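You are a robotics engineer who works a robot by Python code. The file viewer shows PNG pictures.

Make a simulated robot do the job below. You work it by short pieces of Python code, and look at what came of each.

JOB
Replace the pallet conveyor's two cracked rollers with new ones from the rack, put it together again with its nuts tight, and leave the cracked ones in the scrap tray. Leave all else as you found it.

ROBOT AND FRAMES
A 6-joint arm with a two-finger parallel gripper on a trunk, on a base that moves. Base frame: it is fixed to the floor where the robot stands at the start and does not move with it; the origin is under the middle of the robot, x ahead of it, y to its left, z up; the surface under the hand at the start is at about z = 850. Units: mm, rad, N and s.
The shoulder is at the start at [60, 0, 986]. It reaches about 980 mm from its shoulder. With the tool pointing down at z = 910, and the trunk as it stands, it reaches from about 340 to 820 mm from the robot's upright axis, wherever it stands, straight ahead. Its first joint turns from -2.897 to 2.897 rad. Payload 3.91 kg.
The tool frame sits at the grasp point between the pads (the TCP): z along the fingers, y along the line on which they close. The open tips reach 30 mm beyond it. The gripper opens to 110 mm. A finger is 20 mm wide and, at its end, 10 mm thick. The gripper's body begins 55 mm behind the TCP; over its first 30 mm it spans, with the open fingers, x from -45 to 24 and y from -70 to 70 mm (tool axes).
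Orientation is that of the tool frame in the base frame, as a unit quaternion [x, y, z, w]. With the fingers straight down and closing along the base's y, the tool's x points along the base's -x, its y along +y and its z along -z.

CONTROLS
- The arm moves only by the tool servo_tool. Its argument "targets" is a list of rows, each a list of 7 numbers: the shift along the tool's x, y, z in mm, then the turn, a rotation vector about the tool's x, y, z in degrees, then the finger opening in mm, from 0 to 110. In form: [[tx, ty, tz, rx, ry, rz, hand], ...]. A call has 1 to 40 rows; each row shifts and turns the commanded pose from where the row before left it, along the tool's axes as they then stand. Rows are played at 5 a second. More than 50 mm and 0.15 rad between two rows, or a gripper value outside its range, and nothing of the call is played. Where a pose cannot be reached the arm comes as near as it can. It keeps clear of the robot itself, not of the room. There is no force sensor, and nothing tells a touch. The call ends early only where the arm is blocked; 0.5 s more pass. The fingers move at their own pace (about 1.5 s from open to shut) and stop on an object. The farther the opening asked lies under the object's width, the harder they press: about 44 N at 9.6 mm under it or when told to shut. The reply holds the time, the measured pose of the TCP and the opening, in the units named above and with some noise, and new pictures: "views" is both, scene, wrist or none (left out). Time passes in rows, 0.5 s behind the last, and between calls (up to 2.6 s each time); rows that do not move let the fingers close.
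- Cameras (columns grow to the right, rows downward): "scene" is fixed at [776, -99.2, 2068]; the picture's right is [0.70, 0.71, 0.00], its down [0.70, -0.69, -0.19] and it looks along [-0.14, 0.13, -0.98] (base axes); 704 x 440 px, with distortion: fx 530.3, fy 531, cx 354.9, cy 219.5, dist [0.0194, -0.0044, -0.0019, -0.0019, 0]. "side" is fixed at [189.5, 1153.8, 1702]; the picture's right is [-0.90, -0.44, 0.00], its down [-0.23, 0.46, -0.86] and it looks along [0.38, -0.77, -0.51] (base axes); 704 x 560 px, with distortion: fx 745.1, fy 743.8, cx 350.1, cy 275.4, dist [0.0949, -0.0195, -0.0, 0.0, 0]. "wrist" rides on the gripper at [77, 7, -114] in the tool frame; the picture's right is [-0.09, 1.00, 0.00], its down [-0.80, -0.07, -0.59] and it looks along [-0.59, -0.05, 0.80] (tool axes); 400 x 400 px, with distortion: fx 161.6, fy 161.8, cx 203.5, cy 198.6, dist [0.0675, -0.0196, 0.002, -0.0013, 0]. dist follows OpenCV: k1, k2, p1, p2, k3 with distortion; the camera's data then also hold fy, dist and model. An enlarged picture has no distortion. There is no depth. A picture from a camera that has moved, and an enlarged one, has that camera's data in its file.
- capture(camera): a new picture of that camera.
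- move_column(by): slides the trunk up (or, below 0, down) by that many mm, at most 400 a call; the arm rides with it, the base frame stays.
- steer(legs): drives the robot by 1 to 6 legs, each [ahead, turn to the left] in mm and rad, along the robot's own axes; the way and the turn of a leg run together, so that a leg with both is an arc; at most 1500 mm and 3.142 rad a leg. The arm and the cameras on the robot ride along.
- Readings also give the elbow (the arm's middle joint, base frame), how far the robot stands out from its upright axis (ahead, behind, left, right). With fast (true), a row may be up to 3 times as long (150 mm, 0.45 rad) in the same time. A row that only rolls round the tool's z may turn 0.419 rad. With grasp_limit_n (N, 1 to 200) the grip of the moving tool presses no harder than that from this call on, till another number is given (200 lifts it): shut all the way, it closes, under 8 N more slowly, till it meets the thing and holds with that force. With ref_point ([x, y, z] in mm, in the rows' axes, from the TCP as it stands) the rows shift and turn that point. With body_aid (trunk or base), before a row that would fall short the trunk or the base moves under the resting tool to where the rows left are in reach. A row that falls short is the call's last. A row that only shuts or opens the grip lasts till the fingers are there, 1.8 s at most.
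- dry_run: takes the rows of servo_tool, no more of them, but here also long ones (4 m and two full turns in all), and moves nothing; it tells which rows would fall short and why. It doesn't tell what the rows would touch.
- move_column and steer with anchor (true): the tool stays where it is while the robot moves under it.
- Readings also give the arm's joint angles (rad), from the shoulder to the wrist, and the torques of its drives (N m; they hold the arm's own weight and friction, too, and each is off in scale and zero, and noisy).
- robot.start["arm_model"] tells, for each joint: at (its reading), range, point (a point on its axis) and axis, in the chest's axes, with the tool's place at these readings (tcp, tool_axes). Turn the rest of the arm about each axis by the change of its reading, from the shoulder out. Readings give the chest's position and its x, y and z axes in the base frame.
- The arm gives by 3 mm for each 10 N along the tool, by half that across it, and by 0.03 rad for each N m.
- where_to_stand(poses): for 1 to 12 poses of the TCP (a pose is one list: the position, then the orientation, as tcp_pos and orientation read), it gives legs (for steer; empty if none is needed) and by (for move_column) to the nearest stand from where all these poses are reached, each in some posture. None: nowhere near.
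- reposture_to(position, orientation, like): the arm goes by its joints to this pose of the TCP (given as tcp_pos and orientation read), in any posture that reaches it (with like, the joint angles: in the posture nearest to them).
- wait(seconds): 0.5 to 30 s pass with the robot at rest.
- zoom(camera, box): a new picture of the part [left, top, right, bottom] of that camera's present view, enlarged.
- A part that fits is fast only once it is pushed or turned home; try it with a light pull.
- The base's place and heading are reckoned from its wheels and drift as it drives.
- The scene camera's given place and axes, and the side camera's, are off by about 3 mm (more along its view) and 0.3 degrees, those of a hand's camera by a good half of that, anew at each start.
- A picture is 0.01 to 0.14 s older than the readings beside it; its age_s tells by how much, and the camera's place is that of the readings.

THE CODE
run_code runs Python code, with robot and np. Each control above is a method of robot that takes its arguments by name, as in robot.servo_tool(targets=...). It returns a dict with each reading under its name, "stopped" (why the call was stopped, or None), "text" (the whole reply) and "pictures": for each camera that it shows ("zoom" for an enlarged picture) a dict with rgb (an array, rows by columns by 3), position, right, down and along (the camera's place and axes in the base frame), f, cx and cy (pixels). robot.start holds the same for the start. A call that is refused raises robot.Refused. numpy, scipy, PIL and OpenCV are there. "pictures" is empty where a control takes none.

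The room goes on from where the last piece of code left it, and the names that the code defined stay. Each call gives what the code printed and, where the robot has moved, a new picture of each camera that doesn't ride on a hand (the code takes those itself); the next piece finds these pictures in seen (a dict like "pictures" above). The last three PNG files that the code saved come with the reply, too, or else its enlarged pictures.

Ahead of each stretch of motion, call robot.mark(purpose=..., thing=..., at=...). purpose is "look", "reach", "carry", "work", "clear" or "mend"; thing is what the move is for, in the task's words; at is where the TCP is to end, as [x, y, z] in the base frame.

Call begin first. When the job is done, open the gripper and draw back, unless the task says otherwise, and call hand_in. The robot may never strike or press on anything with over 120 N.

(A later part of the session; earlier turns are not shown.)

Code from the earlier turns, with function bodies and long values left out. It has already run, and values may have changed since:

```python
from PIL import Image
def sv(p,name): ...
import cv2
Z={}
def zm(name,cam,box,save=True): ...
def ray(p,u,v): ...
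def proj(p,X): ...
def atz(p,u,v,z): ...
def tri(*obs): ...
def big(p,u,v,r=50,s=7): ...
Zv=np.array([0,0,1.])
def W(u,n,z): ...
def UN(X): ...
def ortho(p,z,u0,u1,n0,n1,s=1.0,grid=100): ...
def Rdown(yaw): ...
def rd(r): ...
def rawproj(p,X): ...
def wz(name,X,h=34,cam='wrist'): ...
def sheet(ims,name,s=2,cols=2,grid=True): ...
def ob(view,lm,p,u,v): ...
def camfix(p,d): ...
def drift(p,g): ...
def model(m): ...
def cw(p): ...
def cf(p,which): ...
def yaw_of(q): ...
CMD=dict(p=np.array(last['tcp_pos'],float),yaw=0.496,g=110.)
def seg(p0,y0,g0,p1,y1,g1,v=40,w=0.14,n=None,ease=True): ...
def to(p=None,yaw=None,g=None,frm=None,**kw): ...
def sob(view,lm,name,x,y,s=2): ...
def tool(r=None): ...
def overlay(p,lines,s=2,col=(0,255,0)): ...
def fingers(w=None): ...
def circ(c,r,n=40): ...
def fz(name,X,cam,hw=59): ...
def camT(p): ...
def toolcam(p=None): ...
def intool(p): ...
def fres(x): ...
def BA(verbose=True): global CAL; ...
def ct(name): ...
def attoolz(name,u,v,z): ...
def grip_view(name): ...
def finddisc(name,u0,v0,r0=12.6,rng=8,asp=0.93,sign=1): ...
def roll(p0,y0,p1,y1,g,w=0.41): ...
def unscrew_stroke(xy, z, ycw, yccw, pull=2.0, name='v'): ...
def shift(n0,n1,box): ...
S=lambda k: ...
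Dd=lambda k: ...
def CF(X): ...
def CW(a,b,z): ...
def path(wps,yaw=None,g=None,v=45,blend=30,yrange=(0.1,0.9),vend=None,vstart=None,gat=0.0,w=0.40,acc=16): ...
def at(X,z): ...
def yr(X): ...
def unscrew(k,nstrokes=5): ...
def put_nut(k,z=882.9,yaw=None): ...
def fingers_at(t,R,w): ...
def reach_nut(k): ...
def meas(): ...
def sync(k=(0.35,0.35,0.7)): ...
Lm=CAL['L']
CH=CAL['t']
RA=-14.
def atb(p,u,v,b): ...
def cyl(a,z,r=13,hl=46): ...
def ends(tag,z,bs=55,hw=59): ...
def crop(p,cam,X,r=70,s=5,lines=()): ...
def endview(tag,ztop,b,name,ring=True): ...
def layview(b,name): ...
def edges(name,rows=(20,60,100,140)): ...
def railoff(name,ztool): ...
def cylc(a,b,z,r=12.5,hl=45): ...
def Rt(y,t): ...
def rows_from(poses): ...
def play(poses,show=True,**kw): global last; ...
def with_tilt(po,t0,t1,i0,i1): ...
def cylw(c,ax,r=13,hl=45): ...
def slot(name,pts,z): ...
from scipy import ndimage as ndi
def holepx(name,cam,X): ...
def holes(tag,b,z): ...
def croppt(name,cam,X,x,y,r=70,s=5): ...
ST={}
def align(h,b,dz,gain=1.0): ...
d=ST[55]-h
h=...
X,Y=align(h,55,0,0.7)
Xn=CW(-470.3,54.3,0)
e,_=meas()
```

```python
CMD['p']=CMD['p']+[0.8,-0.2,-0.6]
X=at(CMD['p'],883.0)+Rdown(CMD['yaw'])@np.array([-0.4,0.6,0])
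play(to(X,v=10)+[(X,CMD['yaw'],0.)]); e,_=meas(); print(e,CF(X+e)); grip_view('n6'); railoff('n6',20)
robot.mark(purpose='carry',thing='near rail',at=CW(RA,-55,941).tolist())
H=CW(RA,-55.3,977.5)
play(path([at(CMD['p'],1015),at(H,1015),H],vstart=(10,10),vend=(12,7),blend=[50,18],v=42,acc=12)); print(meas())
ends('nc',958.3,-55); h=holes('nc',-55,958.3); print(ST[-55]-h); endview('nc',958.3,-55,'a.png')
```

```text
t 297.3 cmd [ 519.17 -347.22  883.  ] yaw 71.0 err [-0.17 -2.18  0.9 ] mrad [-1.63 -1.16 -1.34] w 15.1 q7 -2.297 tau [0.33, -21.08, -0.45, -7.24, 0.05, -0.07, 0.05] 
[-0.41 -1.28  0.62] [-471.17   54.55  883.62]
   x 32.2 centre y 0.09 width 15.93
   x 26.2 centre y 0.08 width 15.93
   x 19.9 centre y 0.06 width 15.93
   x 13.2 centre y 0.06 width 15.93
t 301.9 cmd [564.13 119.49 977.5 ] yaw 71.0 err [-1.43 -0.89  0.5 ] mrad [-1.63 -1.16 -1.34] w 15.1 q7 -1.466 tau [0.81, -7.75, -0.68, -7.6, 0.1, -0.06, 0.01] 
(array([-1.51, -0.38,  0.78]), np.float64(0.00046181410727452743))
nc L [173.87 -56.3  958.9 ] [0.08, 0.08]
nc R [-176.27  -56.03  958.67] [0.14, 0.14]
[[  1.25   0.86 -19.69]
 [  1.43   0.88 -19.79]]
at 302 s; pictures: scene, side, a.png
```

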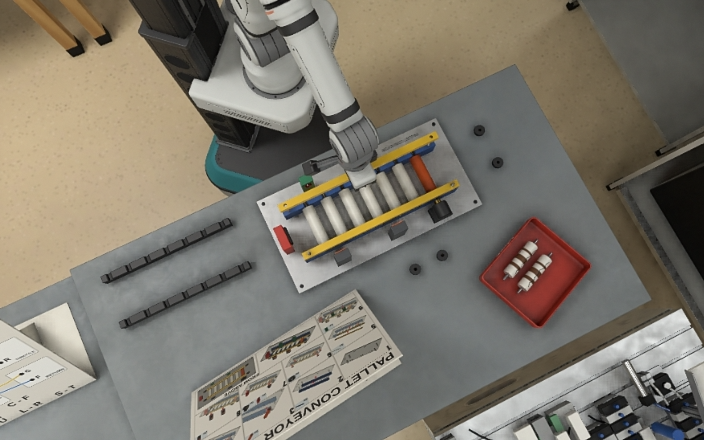

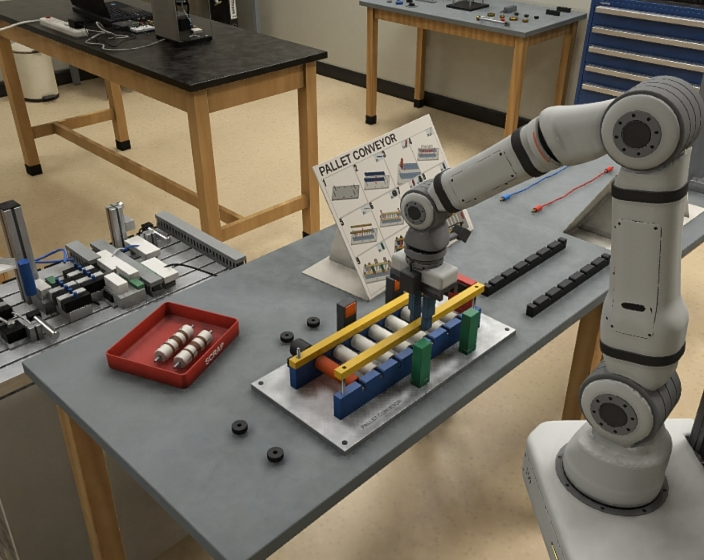

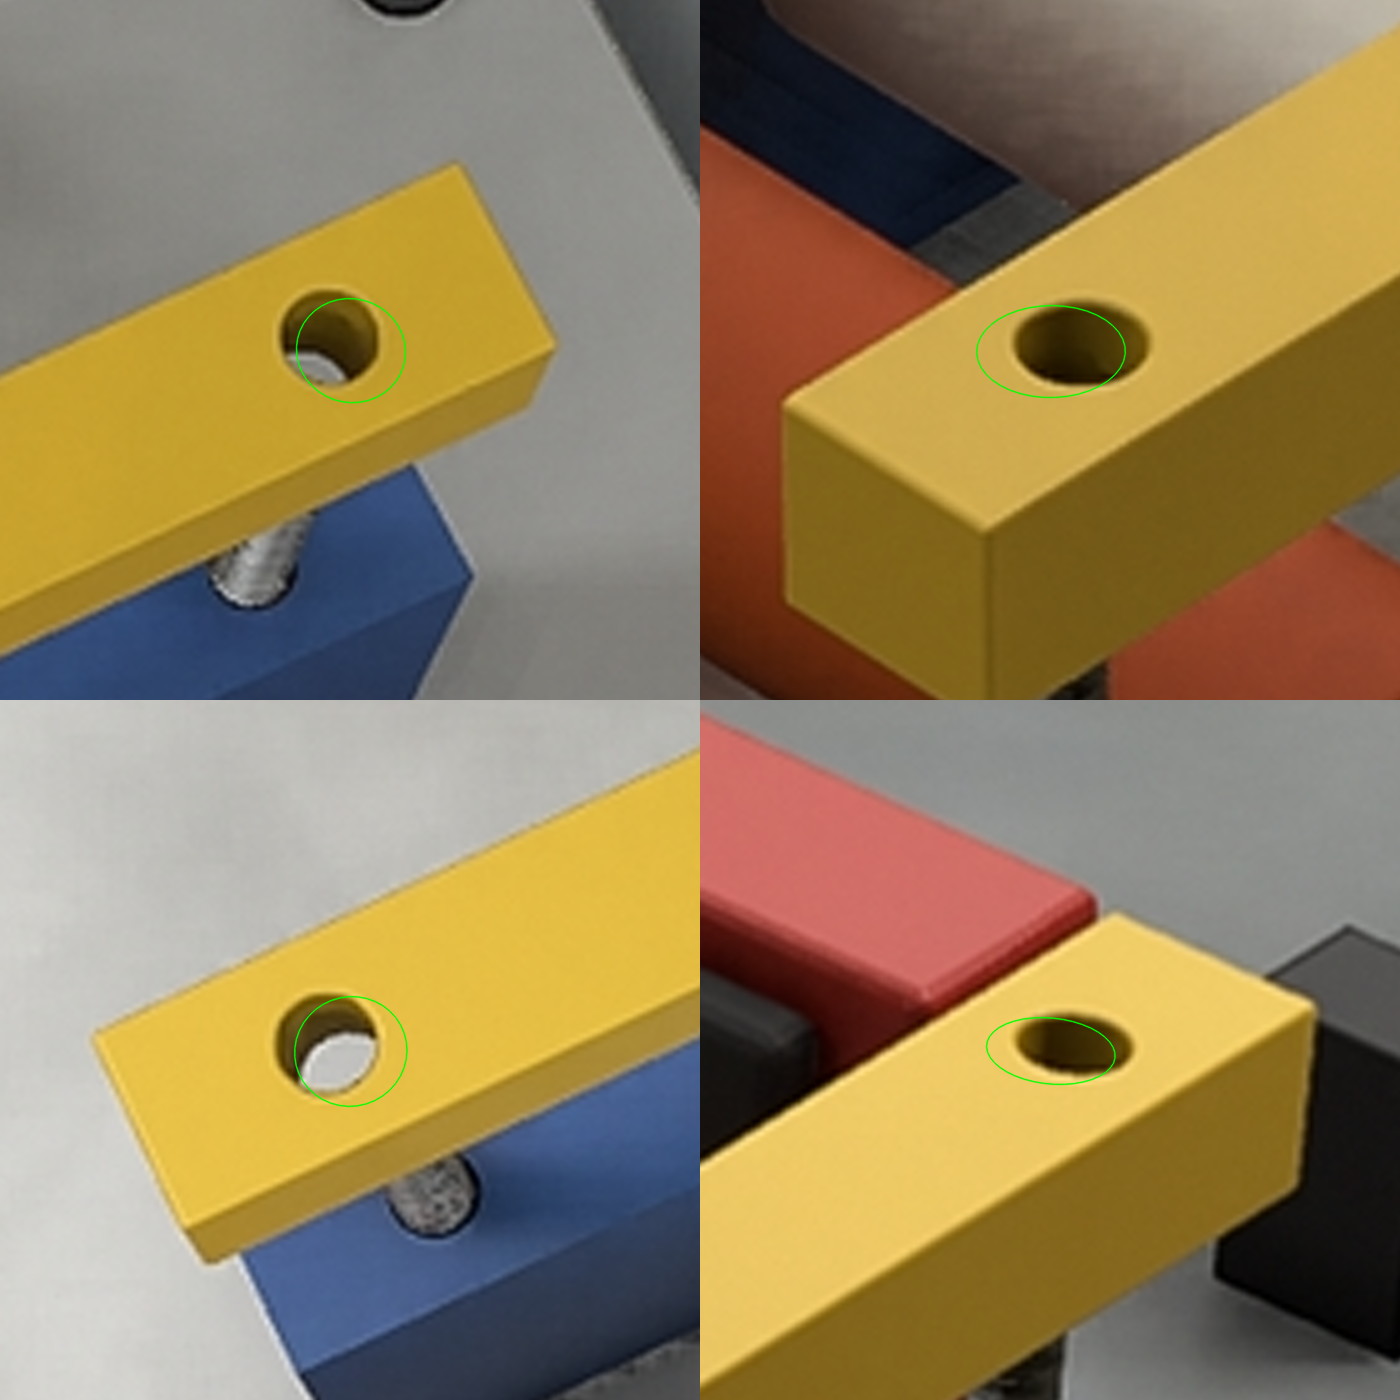

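```python
X,Y=align(h,-55,-3.5,0.85); play(to(X,Y,n=2))
ends('nd',955.3,-55); h=holes('nd',-55,955.3); d=ST[-55]-h; print(d)
if np.abs(d[:,:2]).max()<0.9:
    X,Y=align(h,-55,-9,0.6); play(to(X,Y,v=4)); print(meas())
    ends('ne',946.3,-55); h=holes('ne',-55,946.3); print(ST[-55]-h); endview('ne',946.3,-55,'a.png',False)
```

```text
t 302.8 cmd [565.19 120.32 974.  ] yaw 71.0 err [-0.99 -0.02  0.  ] mrad [-1.63 -1.16 -1.4 ] w 15.1 q7 -1.463 tau [0.56, -8.76, -0.74, -7.27, 0.1, -0.04, 0.04] 
nd L [175.16 -55.61 954.62] [0.1, 0.1]
nd R [-174.94  -55.21  954.37] [0.22, 0.22]
[[ -0.04   0.17 -15.41]
 [  0.09   0.05 -15.49]]
t 303.7 cmd [565.26 120.31 965.  ] yaw 70.9 err [-0.26  1.99  0.2 ] mrad [-1.63 -1.16 -1.21] w 15.1 q7 -1.461 tau [0.39, -8.58, -0.68, -7.0, 0.14, -0.12, -0.02] 
(array([-0.59,  1.08,  0.33]), np.float64(0.0008062608021388584))
ne L [175.81 -54.7  946.14] [0.09, 0.09]
ne R [-174.3   -54.43  945.92] [0.21, 0.21]
[[-0.69 -0.75 -6.93]
 [-0.55 -0.72 -7.04]]
at 304 s; pictures: scene, side, a.png
```

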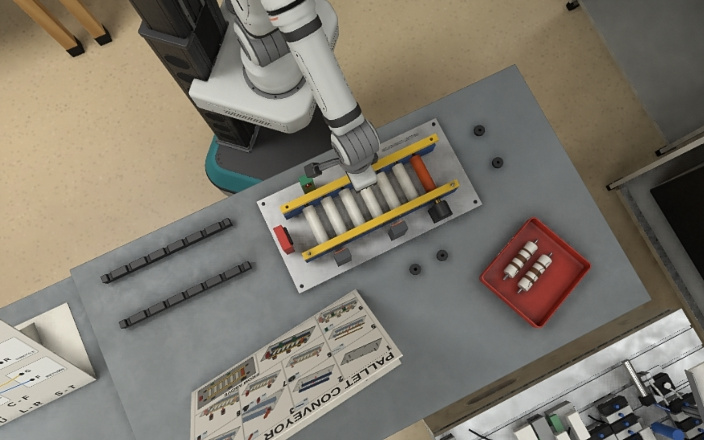

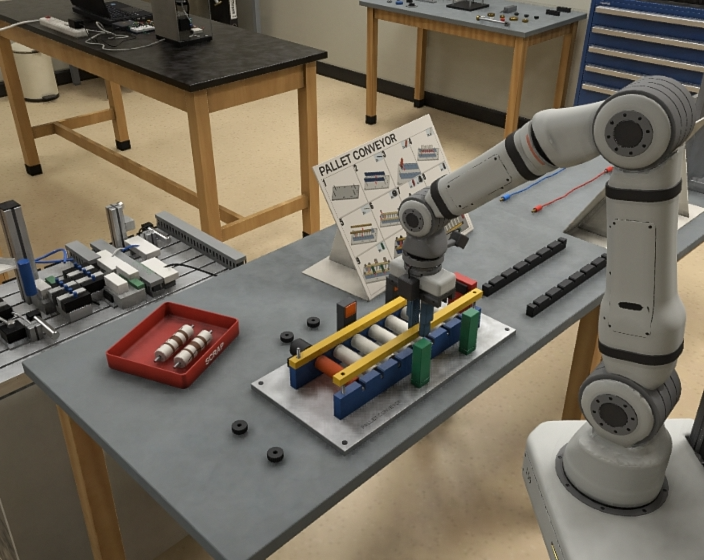

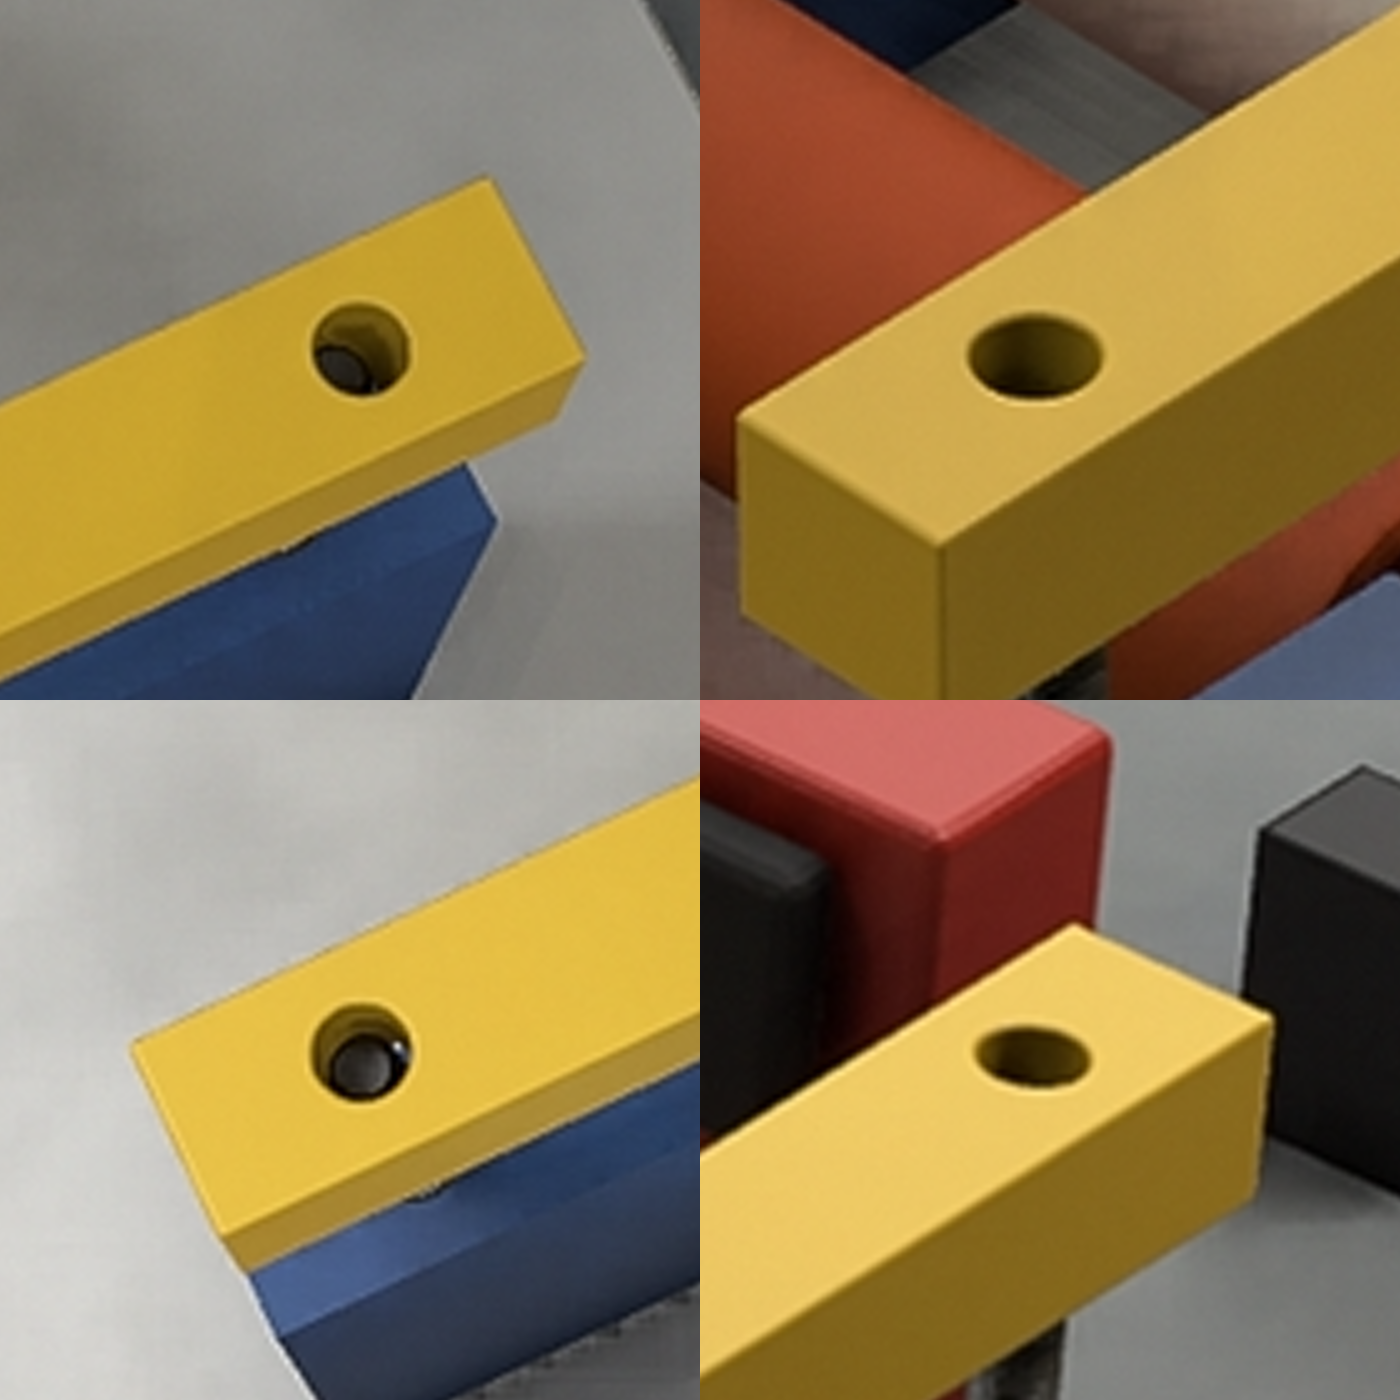

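```python
X,Y=align(h,-55,0,0.4); play(path([at(X,961),at(X,939.5)],v=7,blend=1,vend=(4,3))); e,_=meas(); print(e)
endview('nf',921,-55,'a.png')
assert CMD['p'][2]+e[2]<942.5
robot.mark(purpose='clear',thing='near rail',at=CMD['p'].tolist())
play([(CMD['p'].copy(),CMD['yaw'],30.)])
NP={'A':np.array([681.1,426.9,0]),'B':np.array([765.0,398.7,0]),'C':np.array([824.3,145.3,0]),'D':np.array([802.6,79.4,0])}
def holeintool(name,z=18.):
    d=finddisc(name,198,214,r0=24.3,rng=16,sign=-1,asp=0.97); return d,attoolz(name,d[1],d[2],z)
def reach_table_nut(k,yaw,via=[]):
    X=at(NP[k],882.6); robot.mark(purpose='reach',thing='nut',at=X.tolist())
    play(path([at(CMD['p'],1002)]+via+[at(X,1002),X],yaw=yaw,g=40,gat=55,yrange=(45,-90),vstart=(12,12),vend=(25,10),blend=[25]+[50]*(1+len(via)))); e,_=meas(); print(e)
    grip_view('t'+k); d,o=holeintool('t'+k,882.6+e[2]*0.7-864); print(d,o); return e,o
e,o=reach_table_nut('A',CH); sheet([Z['tA']],'b.png')
```

```text
t 305.2 cmd [564.9  120.18 939.5 ] yaw 70.9 err [ 0.2  -0.68  1.3 ] mrad [-1.63 -1.16 -1.21] w 15.1 q7 -1.464 tau [0.16, -8.28, -0.66, -6.26, 0.31, -0.22, -0.05] 
[-0.23 -0.85  1.54]
t 305.7 cmd [564.9  120.18 939.5 ] yaw 70.9 err [ 0.2  -0.68  1.1 ] mrad [-1.63 -1.16 -1.21] w 30.2 q7 -1.464 tau [0.64, -8.97, -0.55, -6.09, 0.08, -0.09, 0.0] 
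t 309.3 cmd [681.1 426.9 882.6] yaw 71.0 err [ 0.2 -1.7 -1.5] mrad [-1.63 -1.16 -1.34] w 40.0 q7 -0.792 tau [0.65, -16.68, -0.51, -6.21, 0.02, -0.18, 0.04] 
[ 0.08 -1.51 -0.33]
[  3.5  197.75 215.5   23.8 ] [-0.17  0.01 18.37]
at 309 s; pictures: scene, side, a.png, b.png
```

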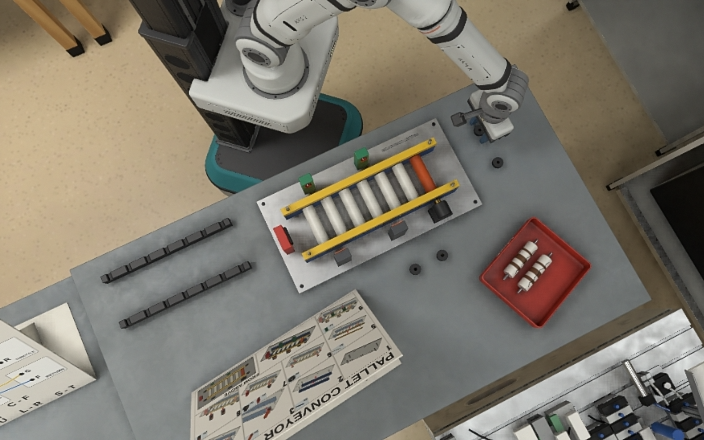

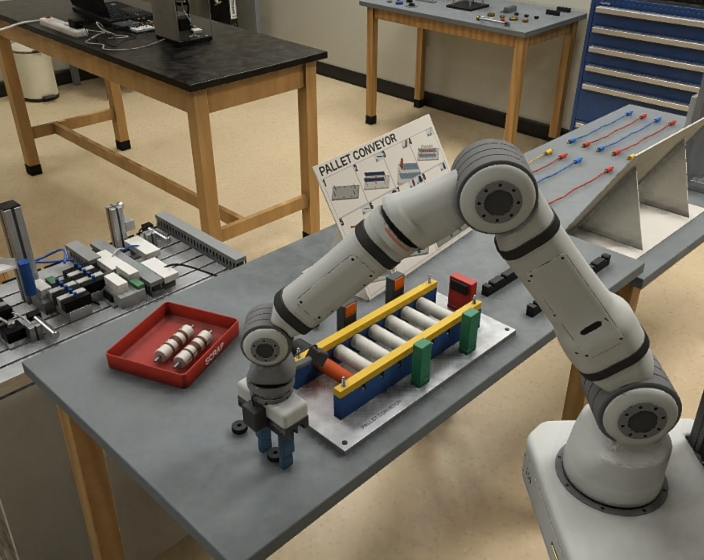

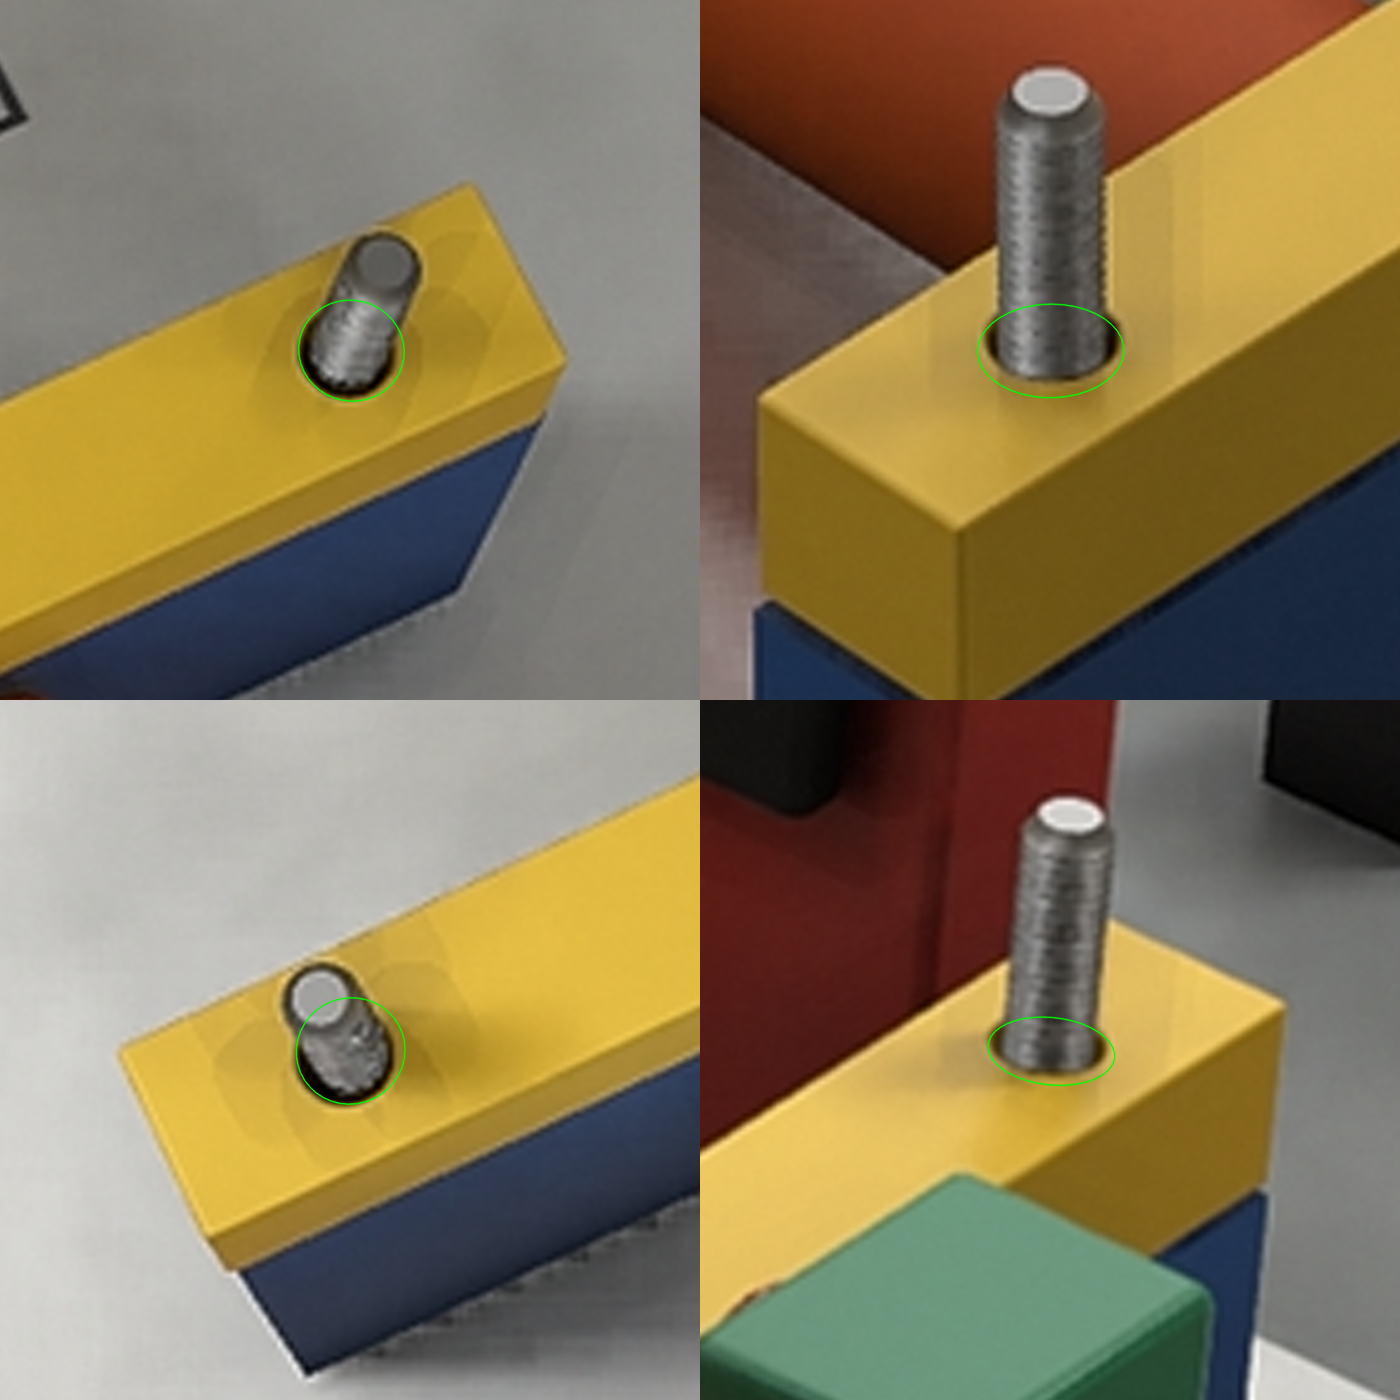

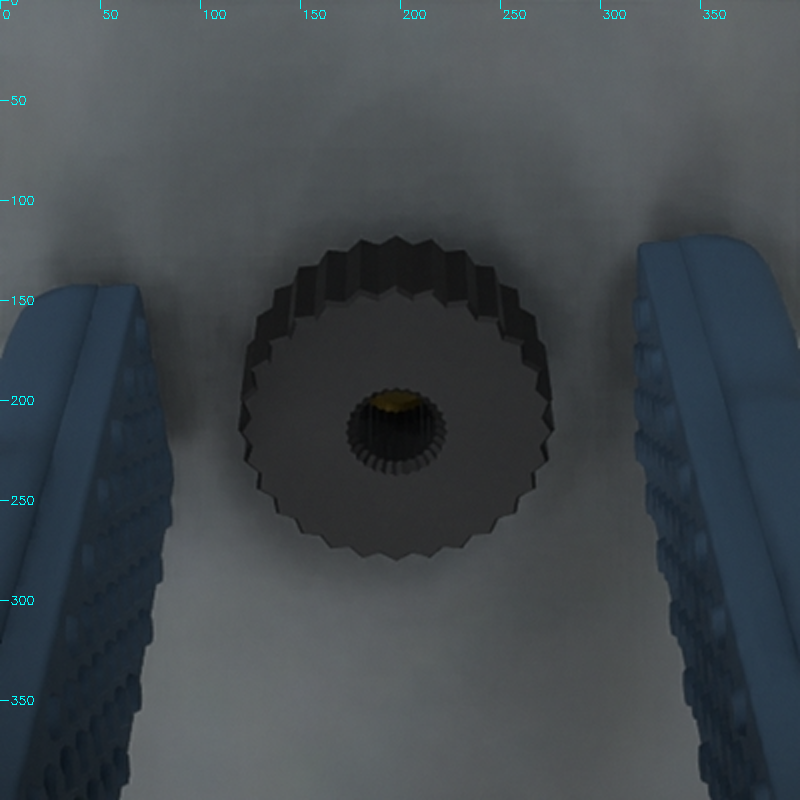

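```python
endview('ng',921,-55,'a.png')
STUD={'A':CW(*ST[-55][0]),'C':CW(*ST[-55][1]),'B':CW(*ST[55][0]),'D':CW(*ST[55][1])}; print(STUD,{k:Lm[k] for k in 'ABCD'})
def pick_and_hover(k,o):
    X=CMD['p']+Rdown(CMD['yaw'])@np.array([o[0],o[1],0])
    po=[(X,CMD['yaw'],40.)] if np.hypot(o[0],o[1])>0.6 else []
    play(po+[(X if po else CMD['p'].copy(),CMD['yaw'],0.)]); e,_=meas(); zt=CMD['p'][2]+e[2]*0.7-864
    grip_view('g'+k); d,oo=holeintool('g'+k,zt); print('nut in hand',d,oo)
    robot.mark(purpose='carry',thing='nut',at=at(STUD[k],957).tolist())
    yaw=yr(STUD[k])[1]; H=at((STUD[k]+Lm[k])/2,1006)
    play(path([at(CMD['p'],1012),at(H,1022),H],yaw=yaw,yrange=(70,-8),vstart=(10,12),vend=(8,8),blend=[50,8])); e,_=meas(); print(e)
    zm('h'+k,'wrist',[168,125,236,193],False); return oo,e
oo,e=pick_and_hover('A',o)
sheet([Z['hA']],'b.png'); print(proj(ct('hA'),[0,0,1006+e[2]-939]))
```

```text
{'A': array([625.71, 298.3 , 939.21]), 'C': array([511.77, -32.6 , 938.88]), 'B': array([729.73, 262.48, 939.36]), 'D': array([615.76, -68.3 , 939.11])} {'A': array([626.11, 297.91, 938.83]), 'B': array([729.97, 262.05, 938.83]), 'C': array([511.96, -32.69, 938.83]), 'D': array([615.83, -68.55, 938.83])}
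t 310.1 cmd [681.1 426.9 882.6] yaw 71.0 err [ 0.3 -1.7 -1.7] mrad [-1.63 -1.16 -1.34] w 24.4 q7 -0.792 tau [0.86, -16.6, -0.81, -6.55, 0.02, -0.09, 0.0] 
nut in hand [  3.31 198.   216.5   23.8 ] [-0.28  0.04 18.23]
t 314.1 cmd [ 625.91  298.1  1006.  ] yaw 179.6 err [-1.51 -0.3   0.6 ] mrad [-1.99  2.01  3.69] w 24.4 q7 -2.908 tau [0.56, -10.84, -0.49, -7.5, 0.04, -0.11, 0.03] 
[-0.64  0.21  0.48]
[208.37 208.57]
at 314 s; pictures: scene, side, a.png, b.png
```

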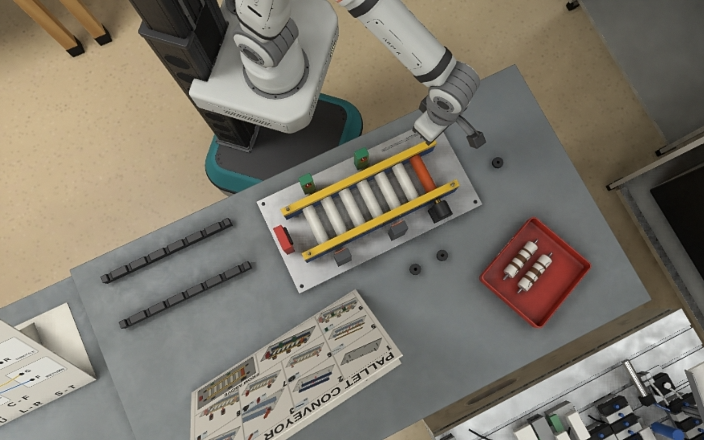

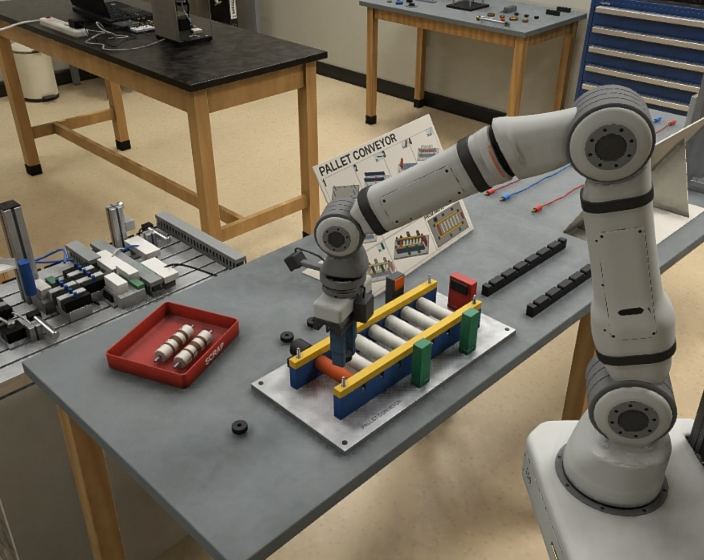

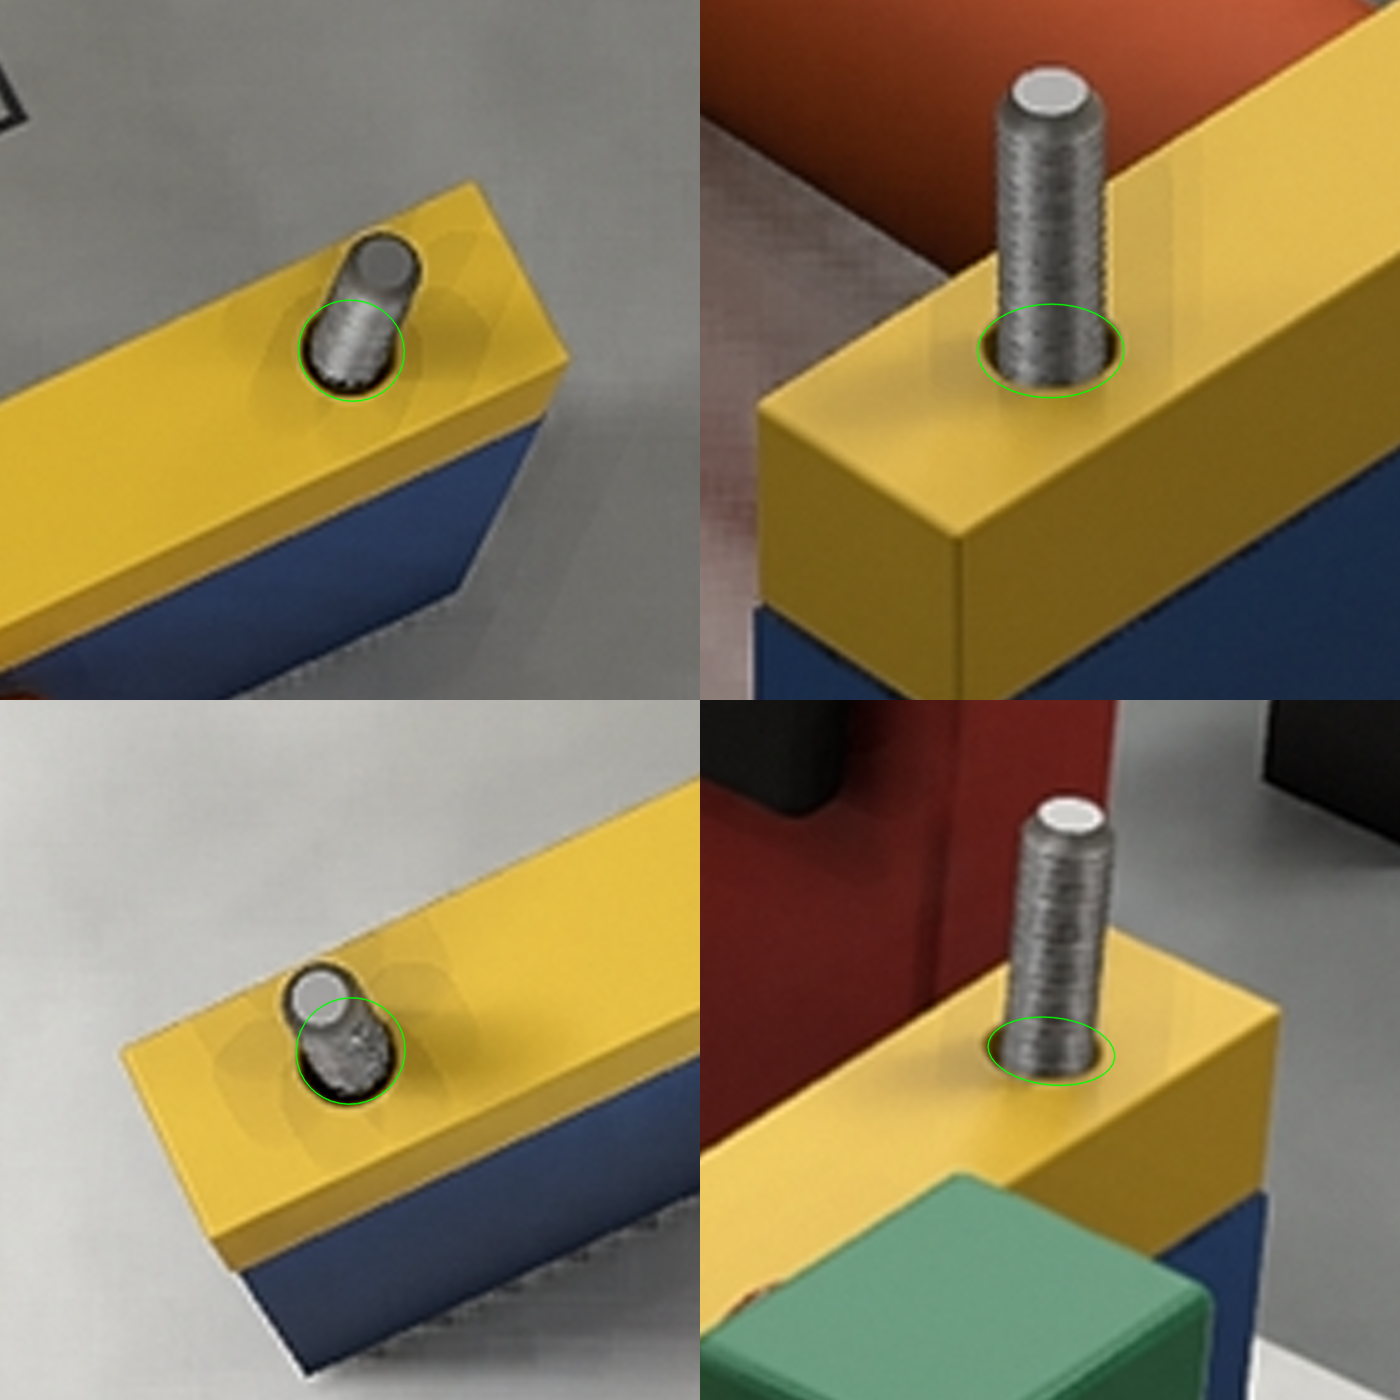

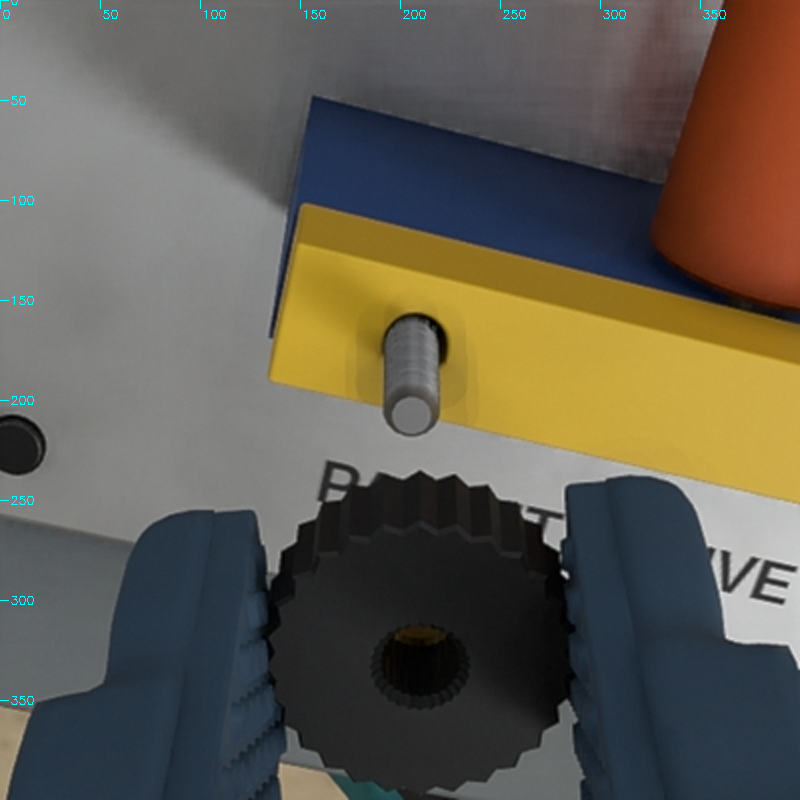

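```python
def onto_stud(k,oo,e):
    zs=CMD['p'][2]+e[2]*0.7-939; u,v=proj(ct('h'+k),[0,0,zs])
    d=finddisc('h'+k,u,v,9.8,12,sign=0,asp=0.97); s=attoolz('h'+k,d[1],d[2],zs); print('stud',d,s)
    c=s-oo; assert np.hypot(c[0],c[1])<3
    X=CMD['p']+Rdown(CMD['yaw'])@np.array([c[0],c[1],0])
    play(path([at(X,998),at(X,967)],v=12,blend=2,vend=(10,4))); e,_=meas(); print(e)
    grip_view('i'+k); return e
e=onto_stud('A',oo,e)
def sideview(k): 
    Xs=Lm[k]; return overlay(fz('x',Xs+Zv*10,'side'),[circ(Xs,2.1),circ(Xs-Zv*4,13)])[400:900,400:1000]
Image.fromarray(sideview('A')).save('a.png'); sheet([Z['iA']],'b.png')
```

```text
stud [  6.2  205.12 208.36  10.3 ] [ 0.17 -0.65 67.34]
t 315.8 cmd [626.36 298.79 967.  ] yaw 179.6 err [1.14 0.31 0.6 ] mrad [ 3.99 -2.02 -0.31] w 24.4 q7 -2.909 tau [0.58, -11.38, -0.81, -7.21, 0.1, -0.14, 0.02] 
[0.78 0.16 0.62]
at 316 s; pictures: scene, side, a.png, b.png
```

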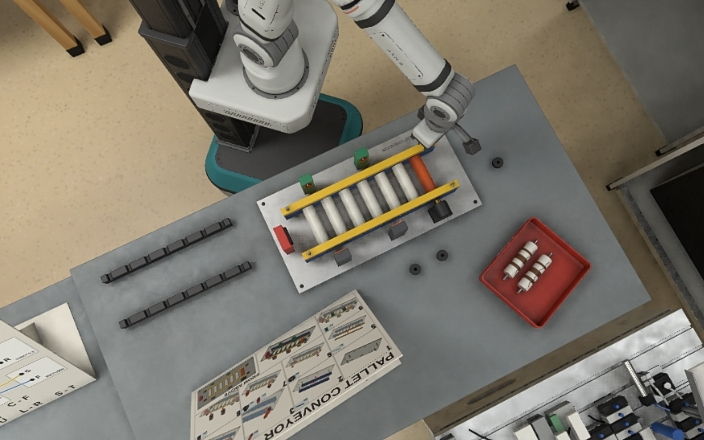

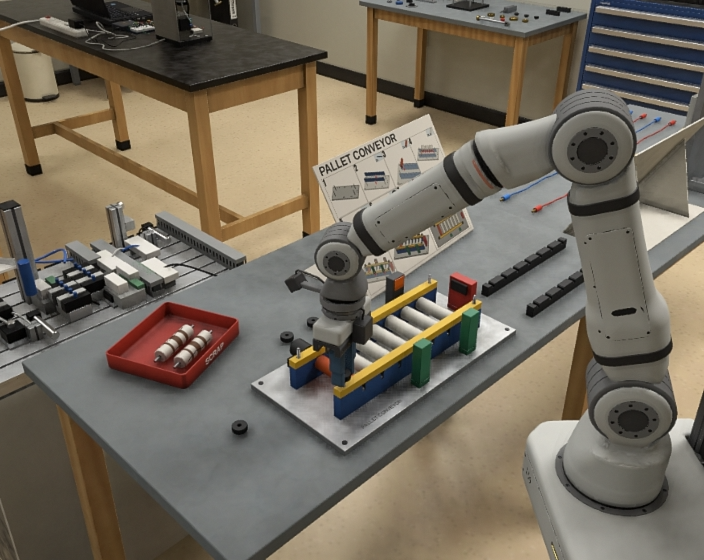

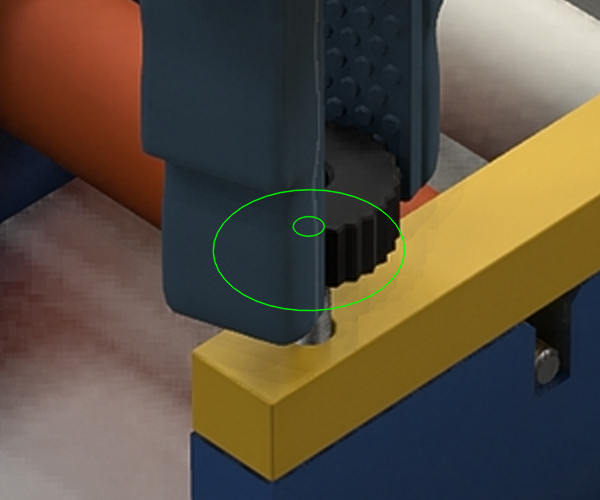

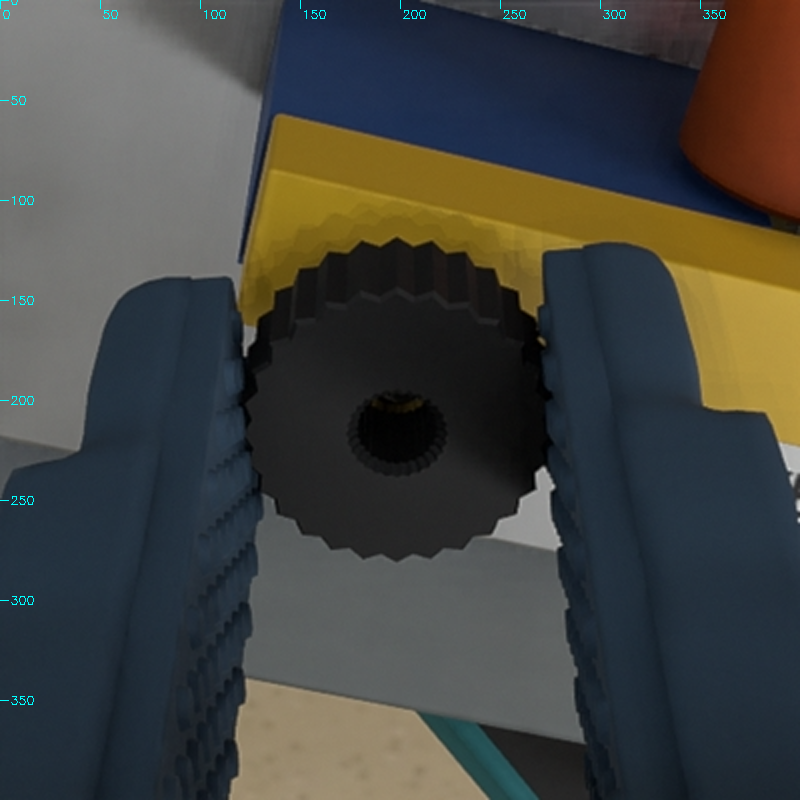

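```python
robot.mark(purpose='work',thing='nut',at=at(STUD['A'],953).tolist())
XY=at(CMD['p'],0)+[-0.4,-0.2,0]
play(to(at(XY,955.3),v=5)); print(meas()); grip_view('jA0')
ycw,yccw=yr(STUD['A'])
play(roll(CMD['p'],CMD['yaw'],at(XY,954.6),ycw,0.)); print(meas()); grip_view('jA1')
def rise(name):
    h=finddisc(name,198,214,r0=24.3,rng=10,sign=-1,asp=0.97); s=finddisc(name,h[1],h[2]+4,12.1,9,sign=0)
    print(name,'hole',h,'stud',s,'nut above seat ~%.2f mm'%((11.9-(s[2]-h[2]))/3.25)); return h,s
rise('jA0'); rise('jA1'); rise('A0'); sheet([Z['jA0'],Z['jA1']],'b.png'); Image.fromarray(sideview('A')).save('a.png')
```

```text
t 316.7 cmd [625.96 298.59 955.3 ] yaw 179.6 err [ 0.84 -0.29  1.6 ] mrad [ 3.98 -4.02 -0.31] w 24.4 q7 -2.909 tau [0.14, -8.42, -0.46, -4.43, 0.04, -0.05, 0.01] 
(array([ 0.64, -0.79,  1.46]), np.float64(0.0014400188710921302))
t 320.4 cmd [625.96 298.59 954.6 ] yaw -152.8 err [-0.36  0.81  3.  ] mrad [ 2.42 -1.47 -3.01] w 24.4 q7 2.899 tau [0.32, -9.46, -0.81, -4.58, 0.29, 0.6, 0.02] 
(array([0.15, 0.29, 2.56]), np.float64(-0.003047125739543466))
jA0 hole [  3.16 198.   215.5   23.8 ] stud [  7.8  197.75 216.25  12.1 ] nut above seat ~3.43 mm
jA1 hole [  4.76 198.   215.75  23.8 ] stud [ 11.19 198.25 219.    12.1 ] nut above seat ~2.66 mm
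A0 hole [  3.4  198.   210.25  24.8 ] stud [ 10.49 198.5  221.25  12.1 ] nut above seat ~0.28 mm
at 320 s; pictures: scene, side, b.png, a.png
```

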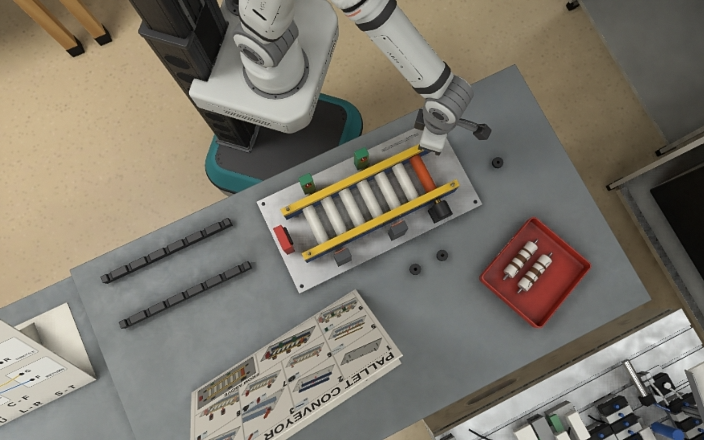

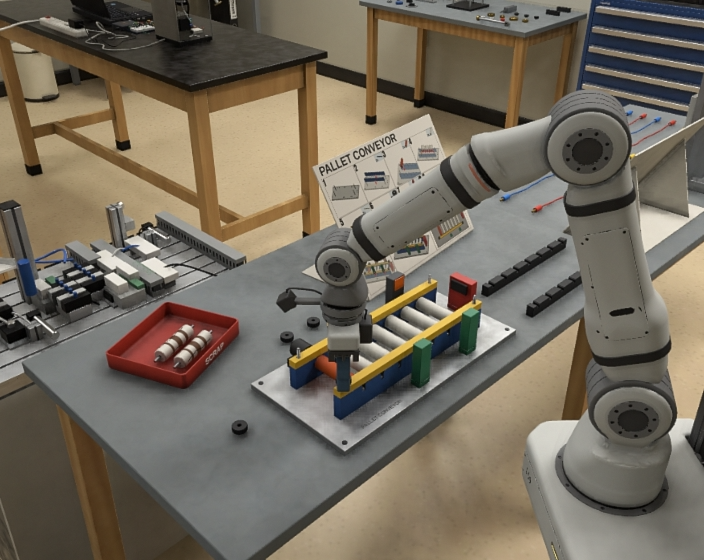

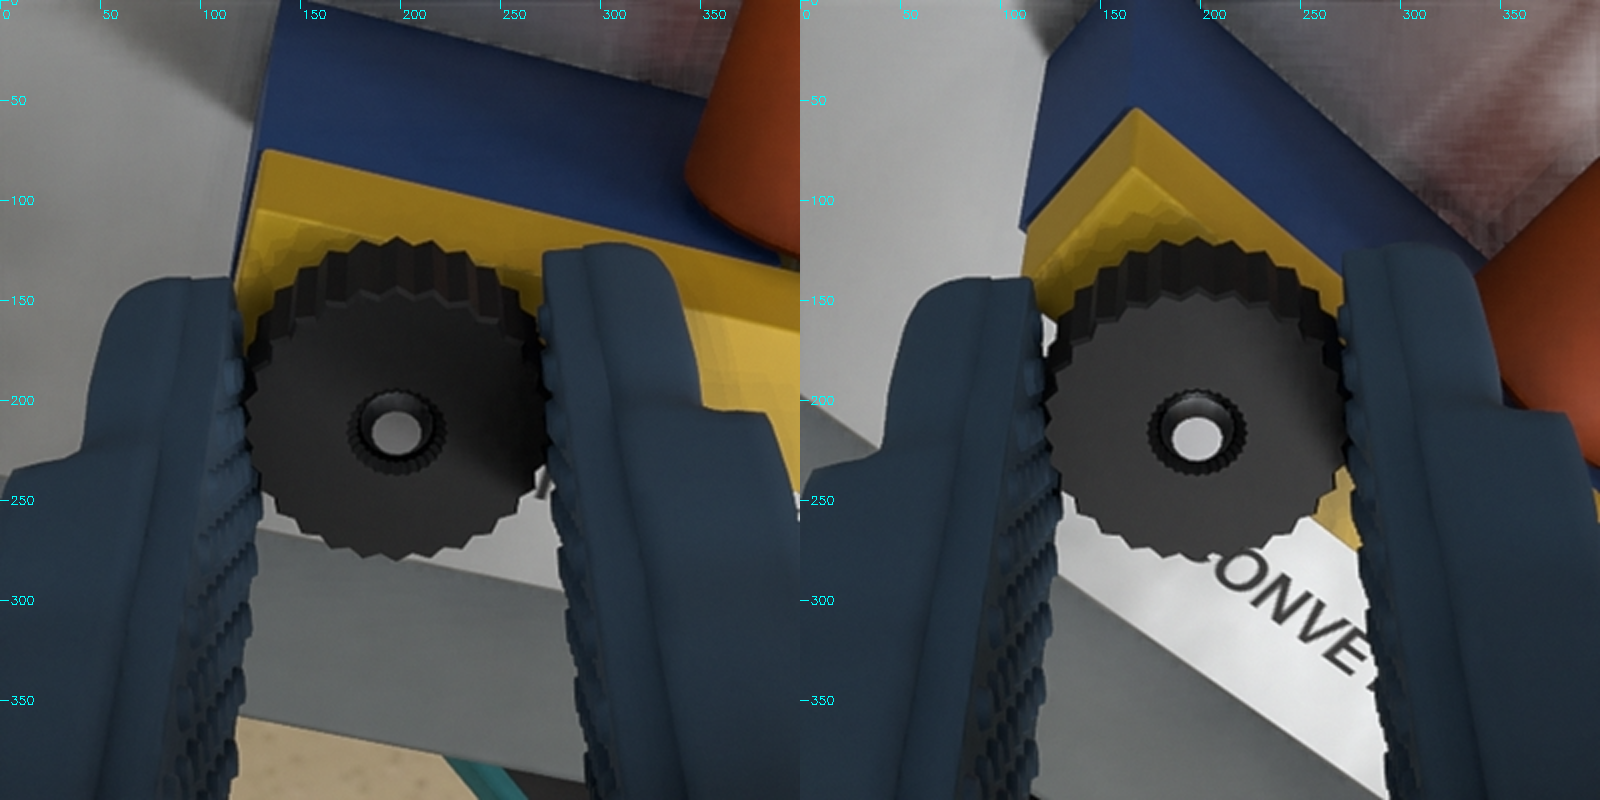

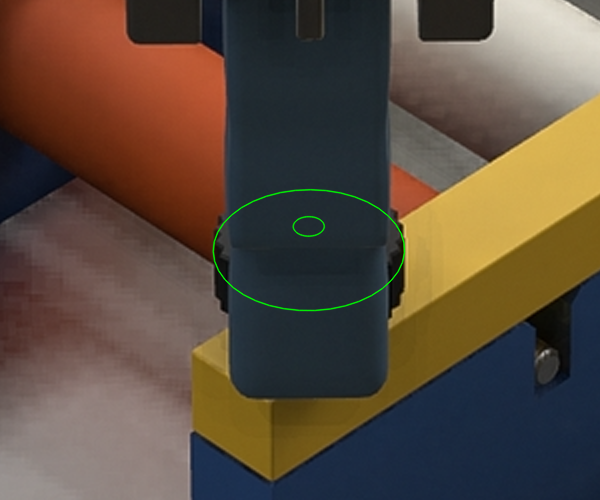

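```python
def screw_stroke(k,XY,z,name,ang=None):
    ycw,yccw=yr(STUD[k]); y1=ycw if ang is None else max(ycw,yccw-ang)
    p0=at(XY,z); y=CMD['yaw']; pr=at(XY,max(CMD['p'][2],z-0.3))
    po=([(pr,y,0.)] if np.linalg.norm(pr-CMD['p'])>0.5 else [])
    pr=po[0][0] if po else CMD['p'].copy()
    po+=[(pr,y,37.)]+roll(pr,y,p0,yccw,37.)+[(p0,yccw,0.)]+roll(p0,yccw,p0-[0,0,(yccw-y1)/2/np.pi+0.2],y1,0.)
    play(po); grip_view(name); print('   ',meas()); return rise(name)
screw_stroke('A',XY,955.6,'jA2'); screw_stroke('A',XY,954.7,'jA3')
sheet([Z['jA2'],Z['jA3']],'b.png')
```

```text
t 329.2 cmd [625.96 298.59 954.48] yaw -152.8 err [-0.36 -0.79  1.92] mrad [ 1.94  0.47 -3.01] w 24.5 q7 2.899 tau [-0.88, -10.88, -0.66, -5.92, 0.51, 0.17, 0.02] 
    (array([ 0.16, -0.32,  1.25]), np.float64(-0.0026606608411916532))
jA2 hole [  5.   197.75 214.5   23.8 ] stud [ 10.8  197.75 220.75  12.1 ] nut above seat ~1.74 mm
t 337.7 cmd [625.96 298.59 953.58] yaw -152.8 err [ 0.84 -0.49  1.32] mrad [ 3.89  0.94 -4.95] w 24.3 q7 2.901 tau [-0.53, -9.95, -0.77, -5.5, 0.72, 0.24, 0.06] 
    (array([ 0.73, -0.68,  0.97]), np.float64(-0.004972115112103159))
jA3 hole [  4.9 198.  217.   23.8] stud [ 10.38 198.   226.    12.1 ] nut above seat ~0.89 mm
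at 338 s; pictures: scene, side, b.png
```

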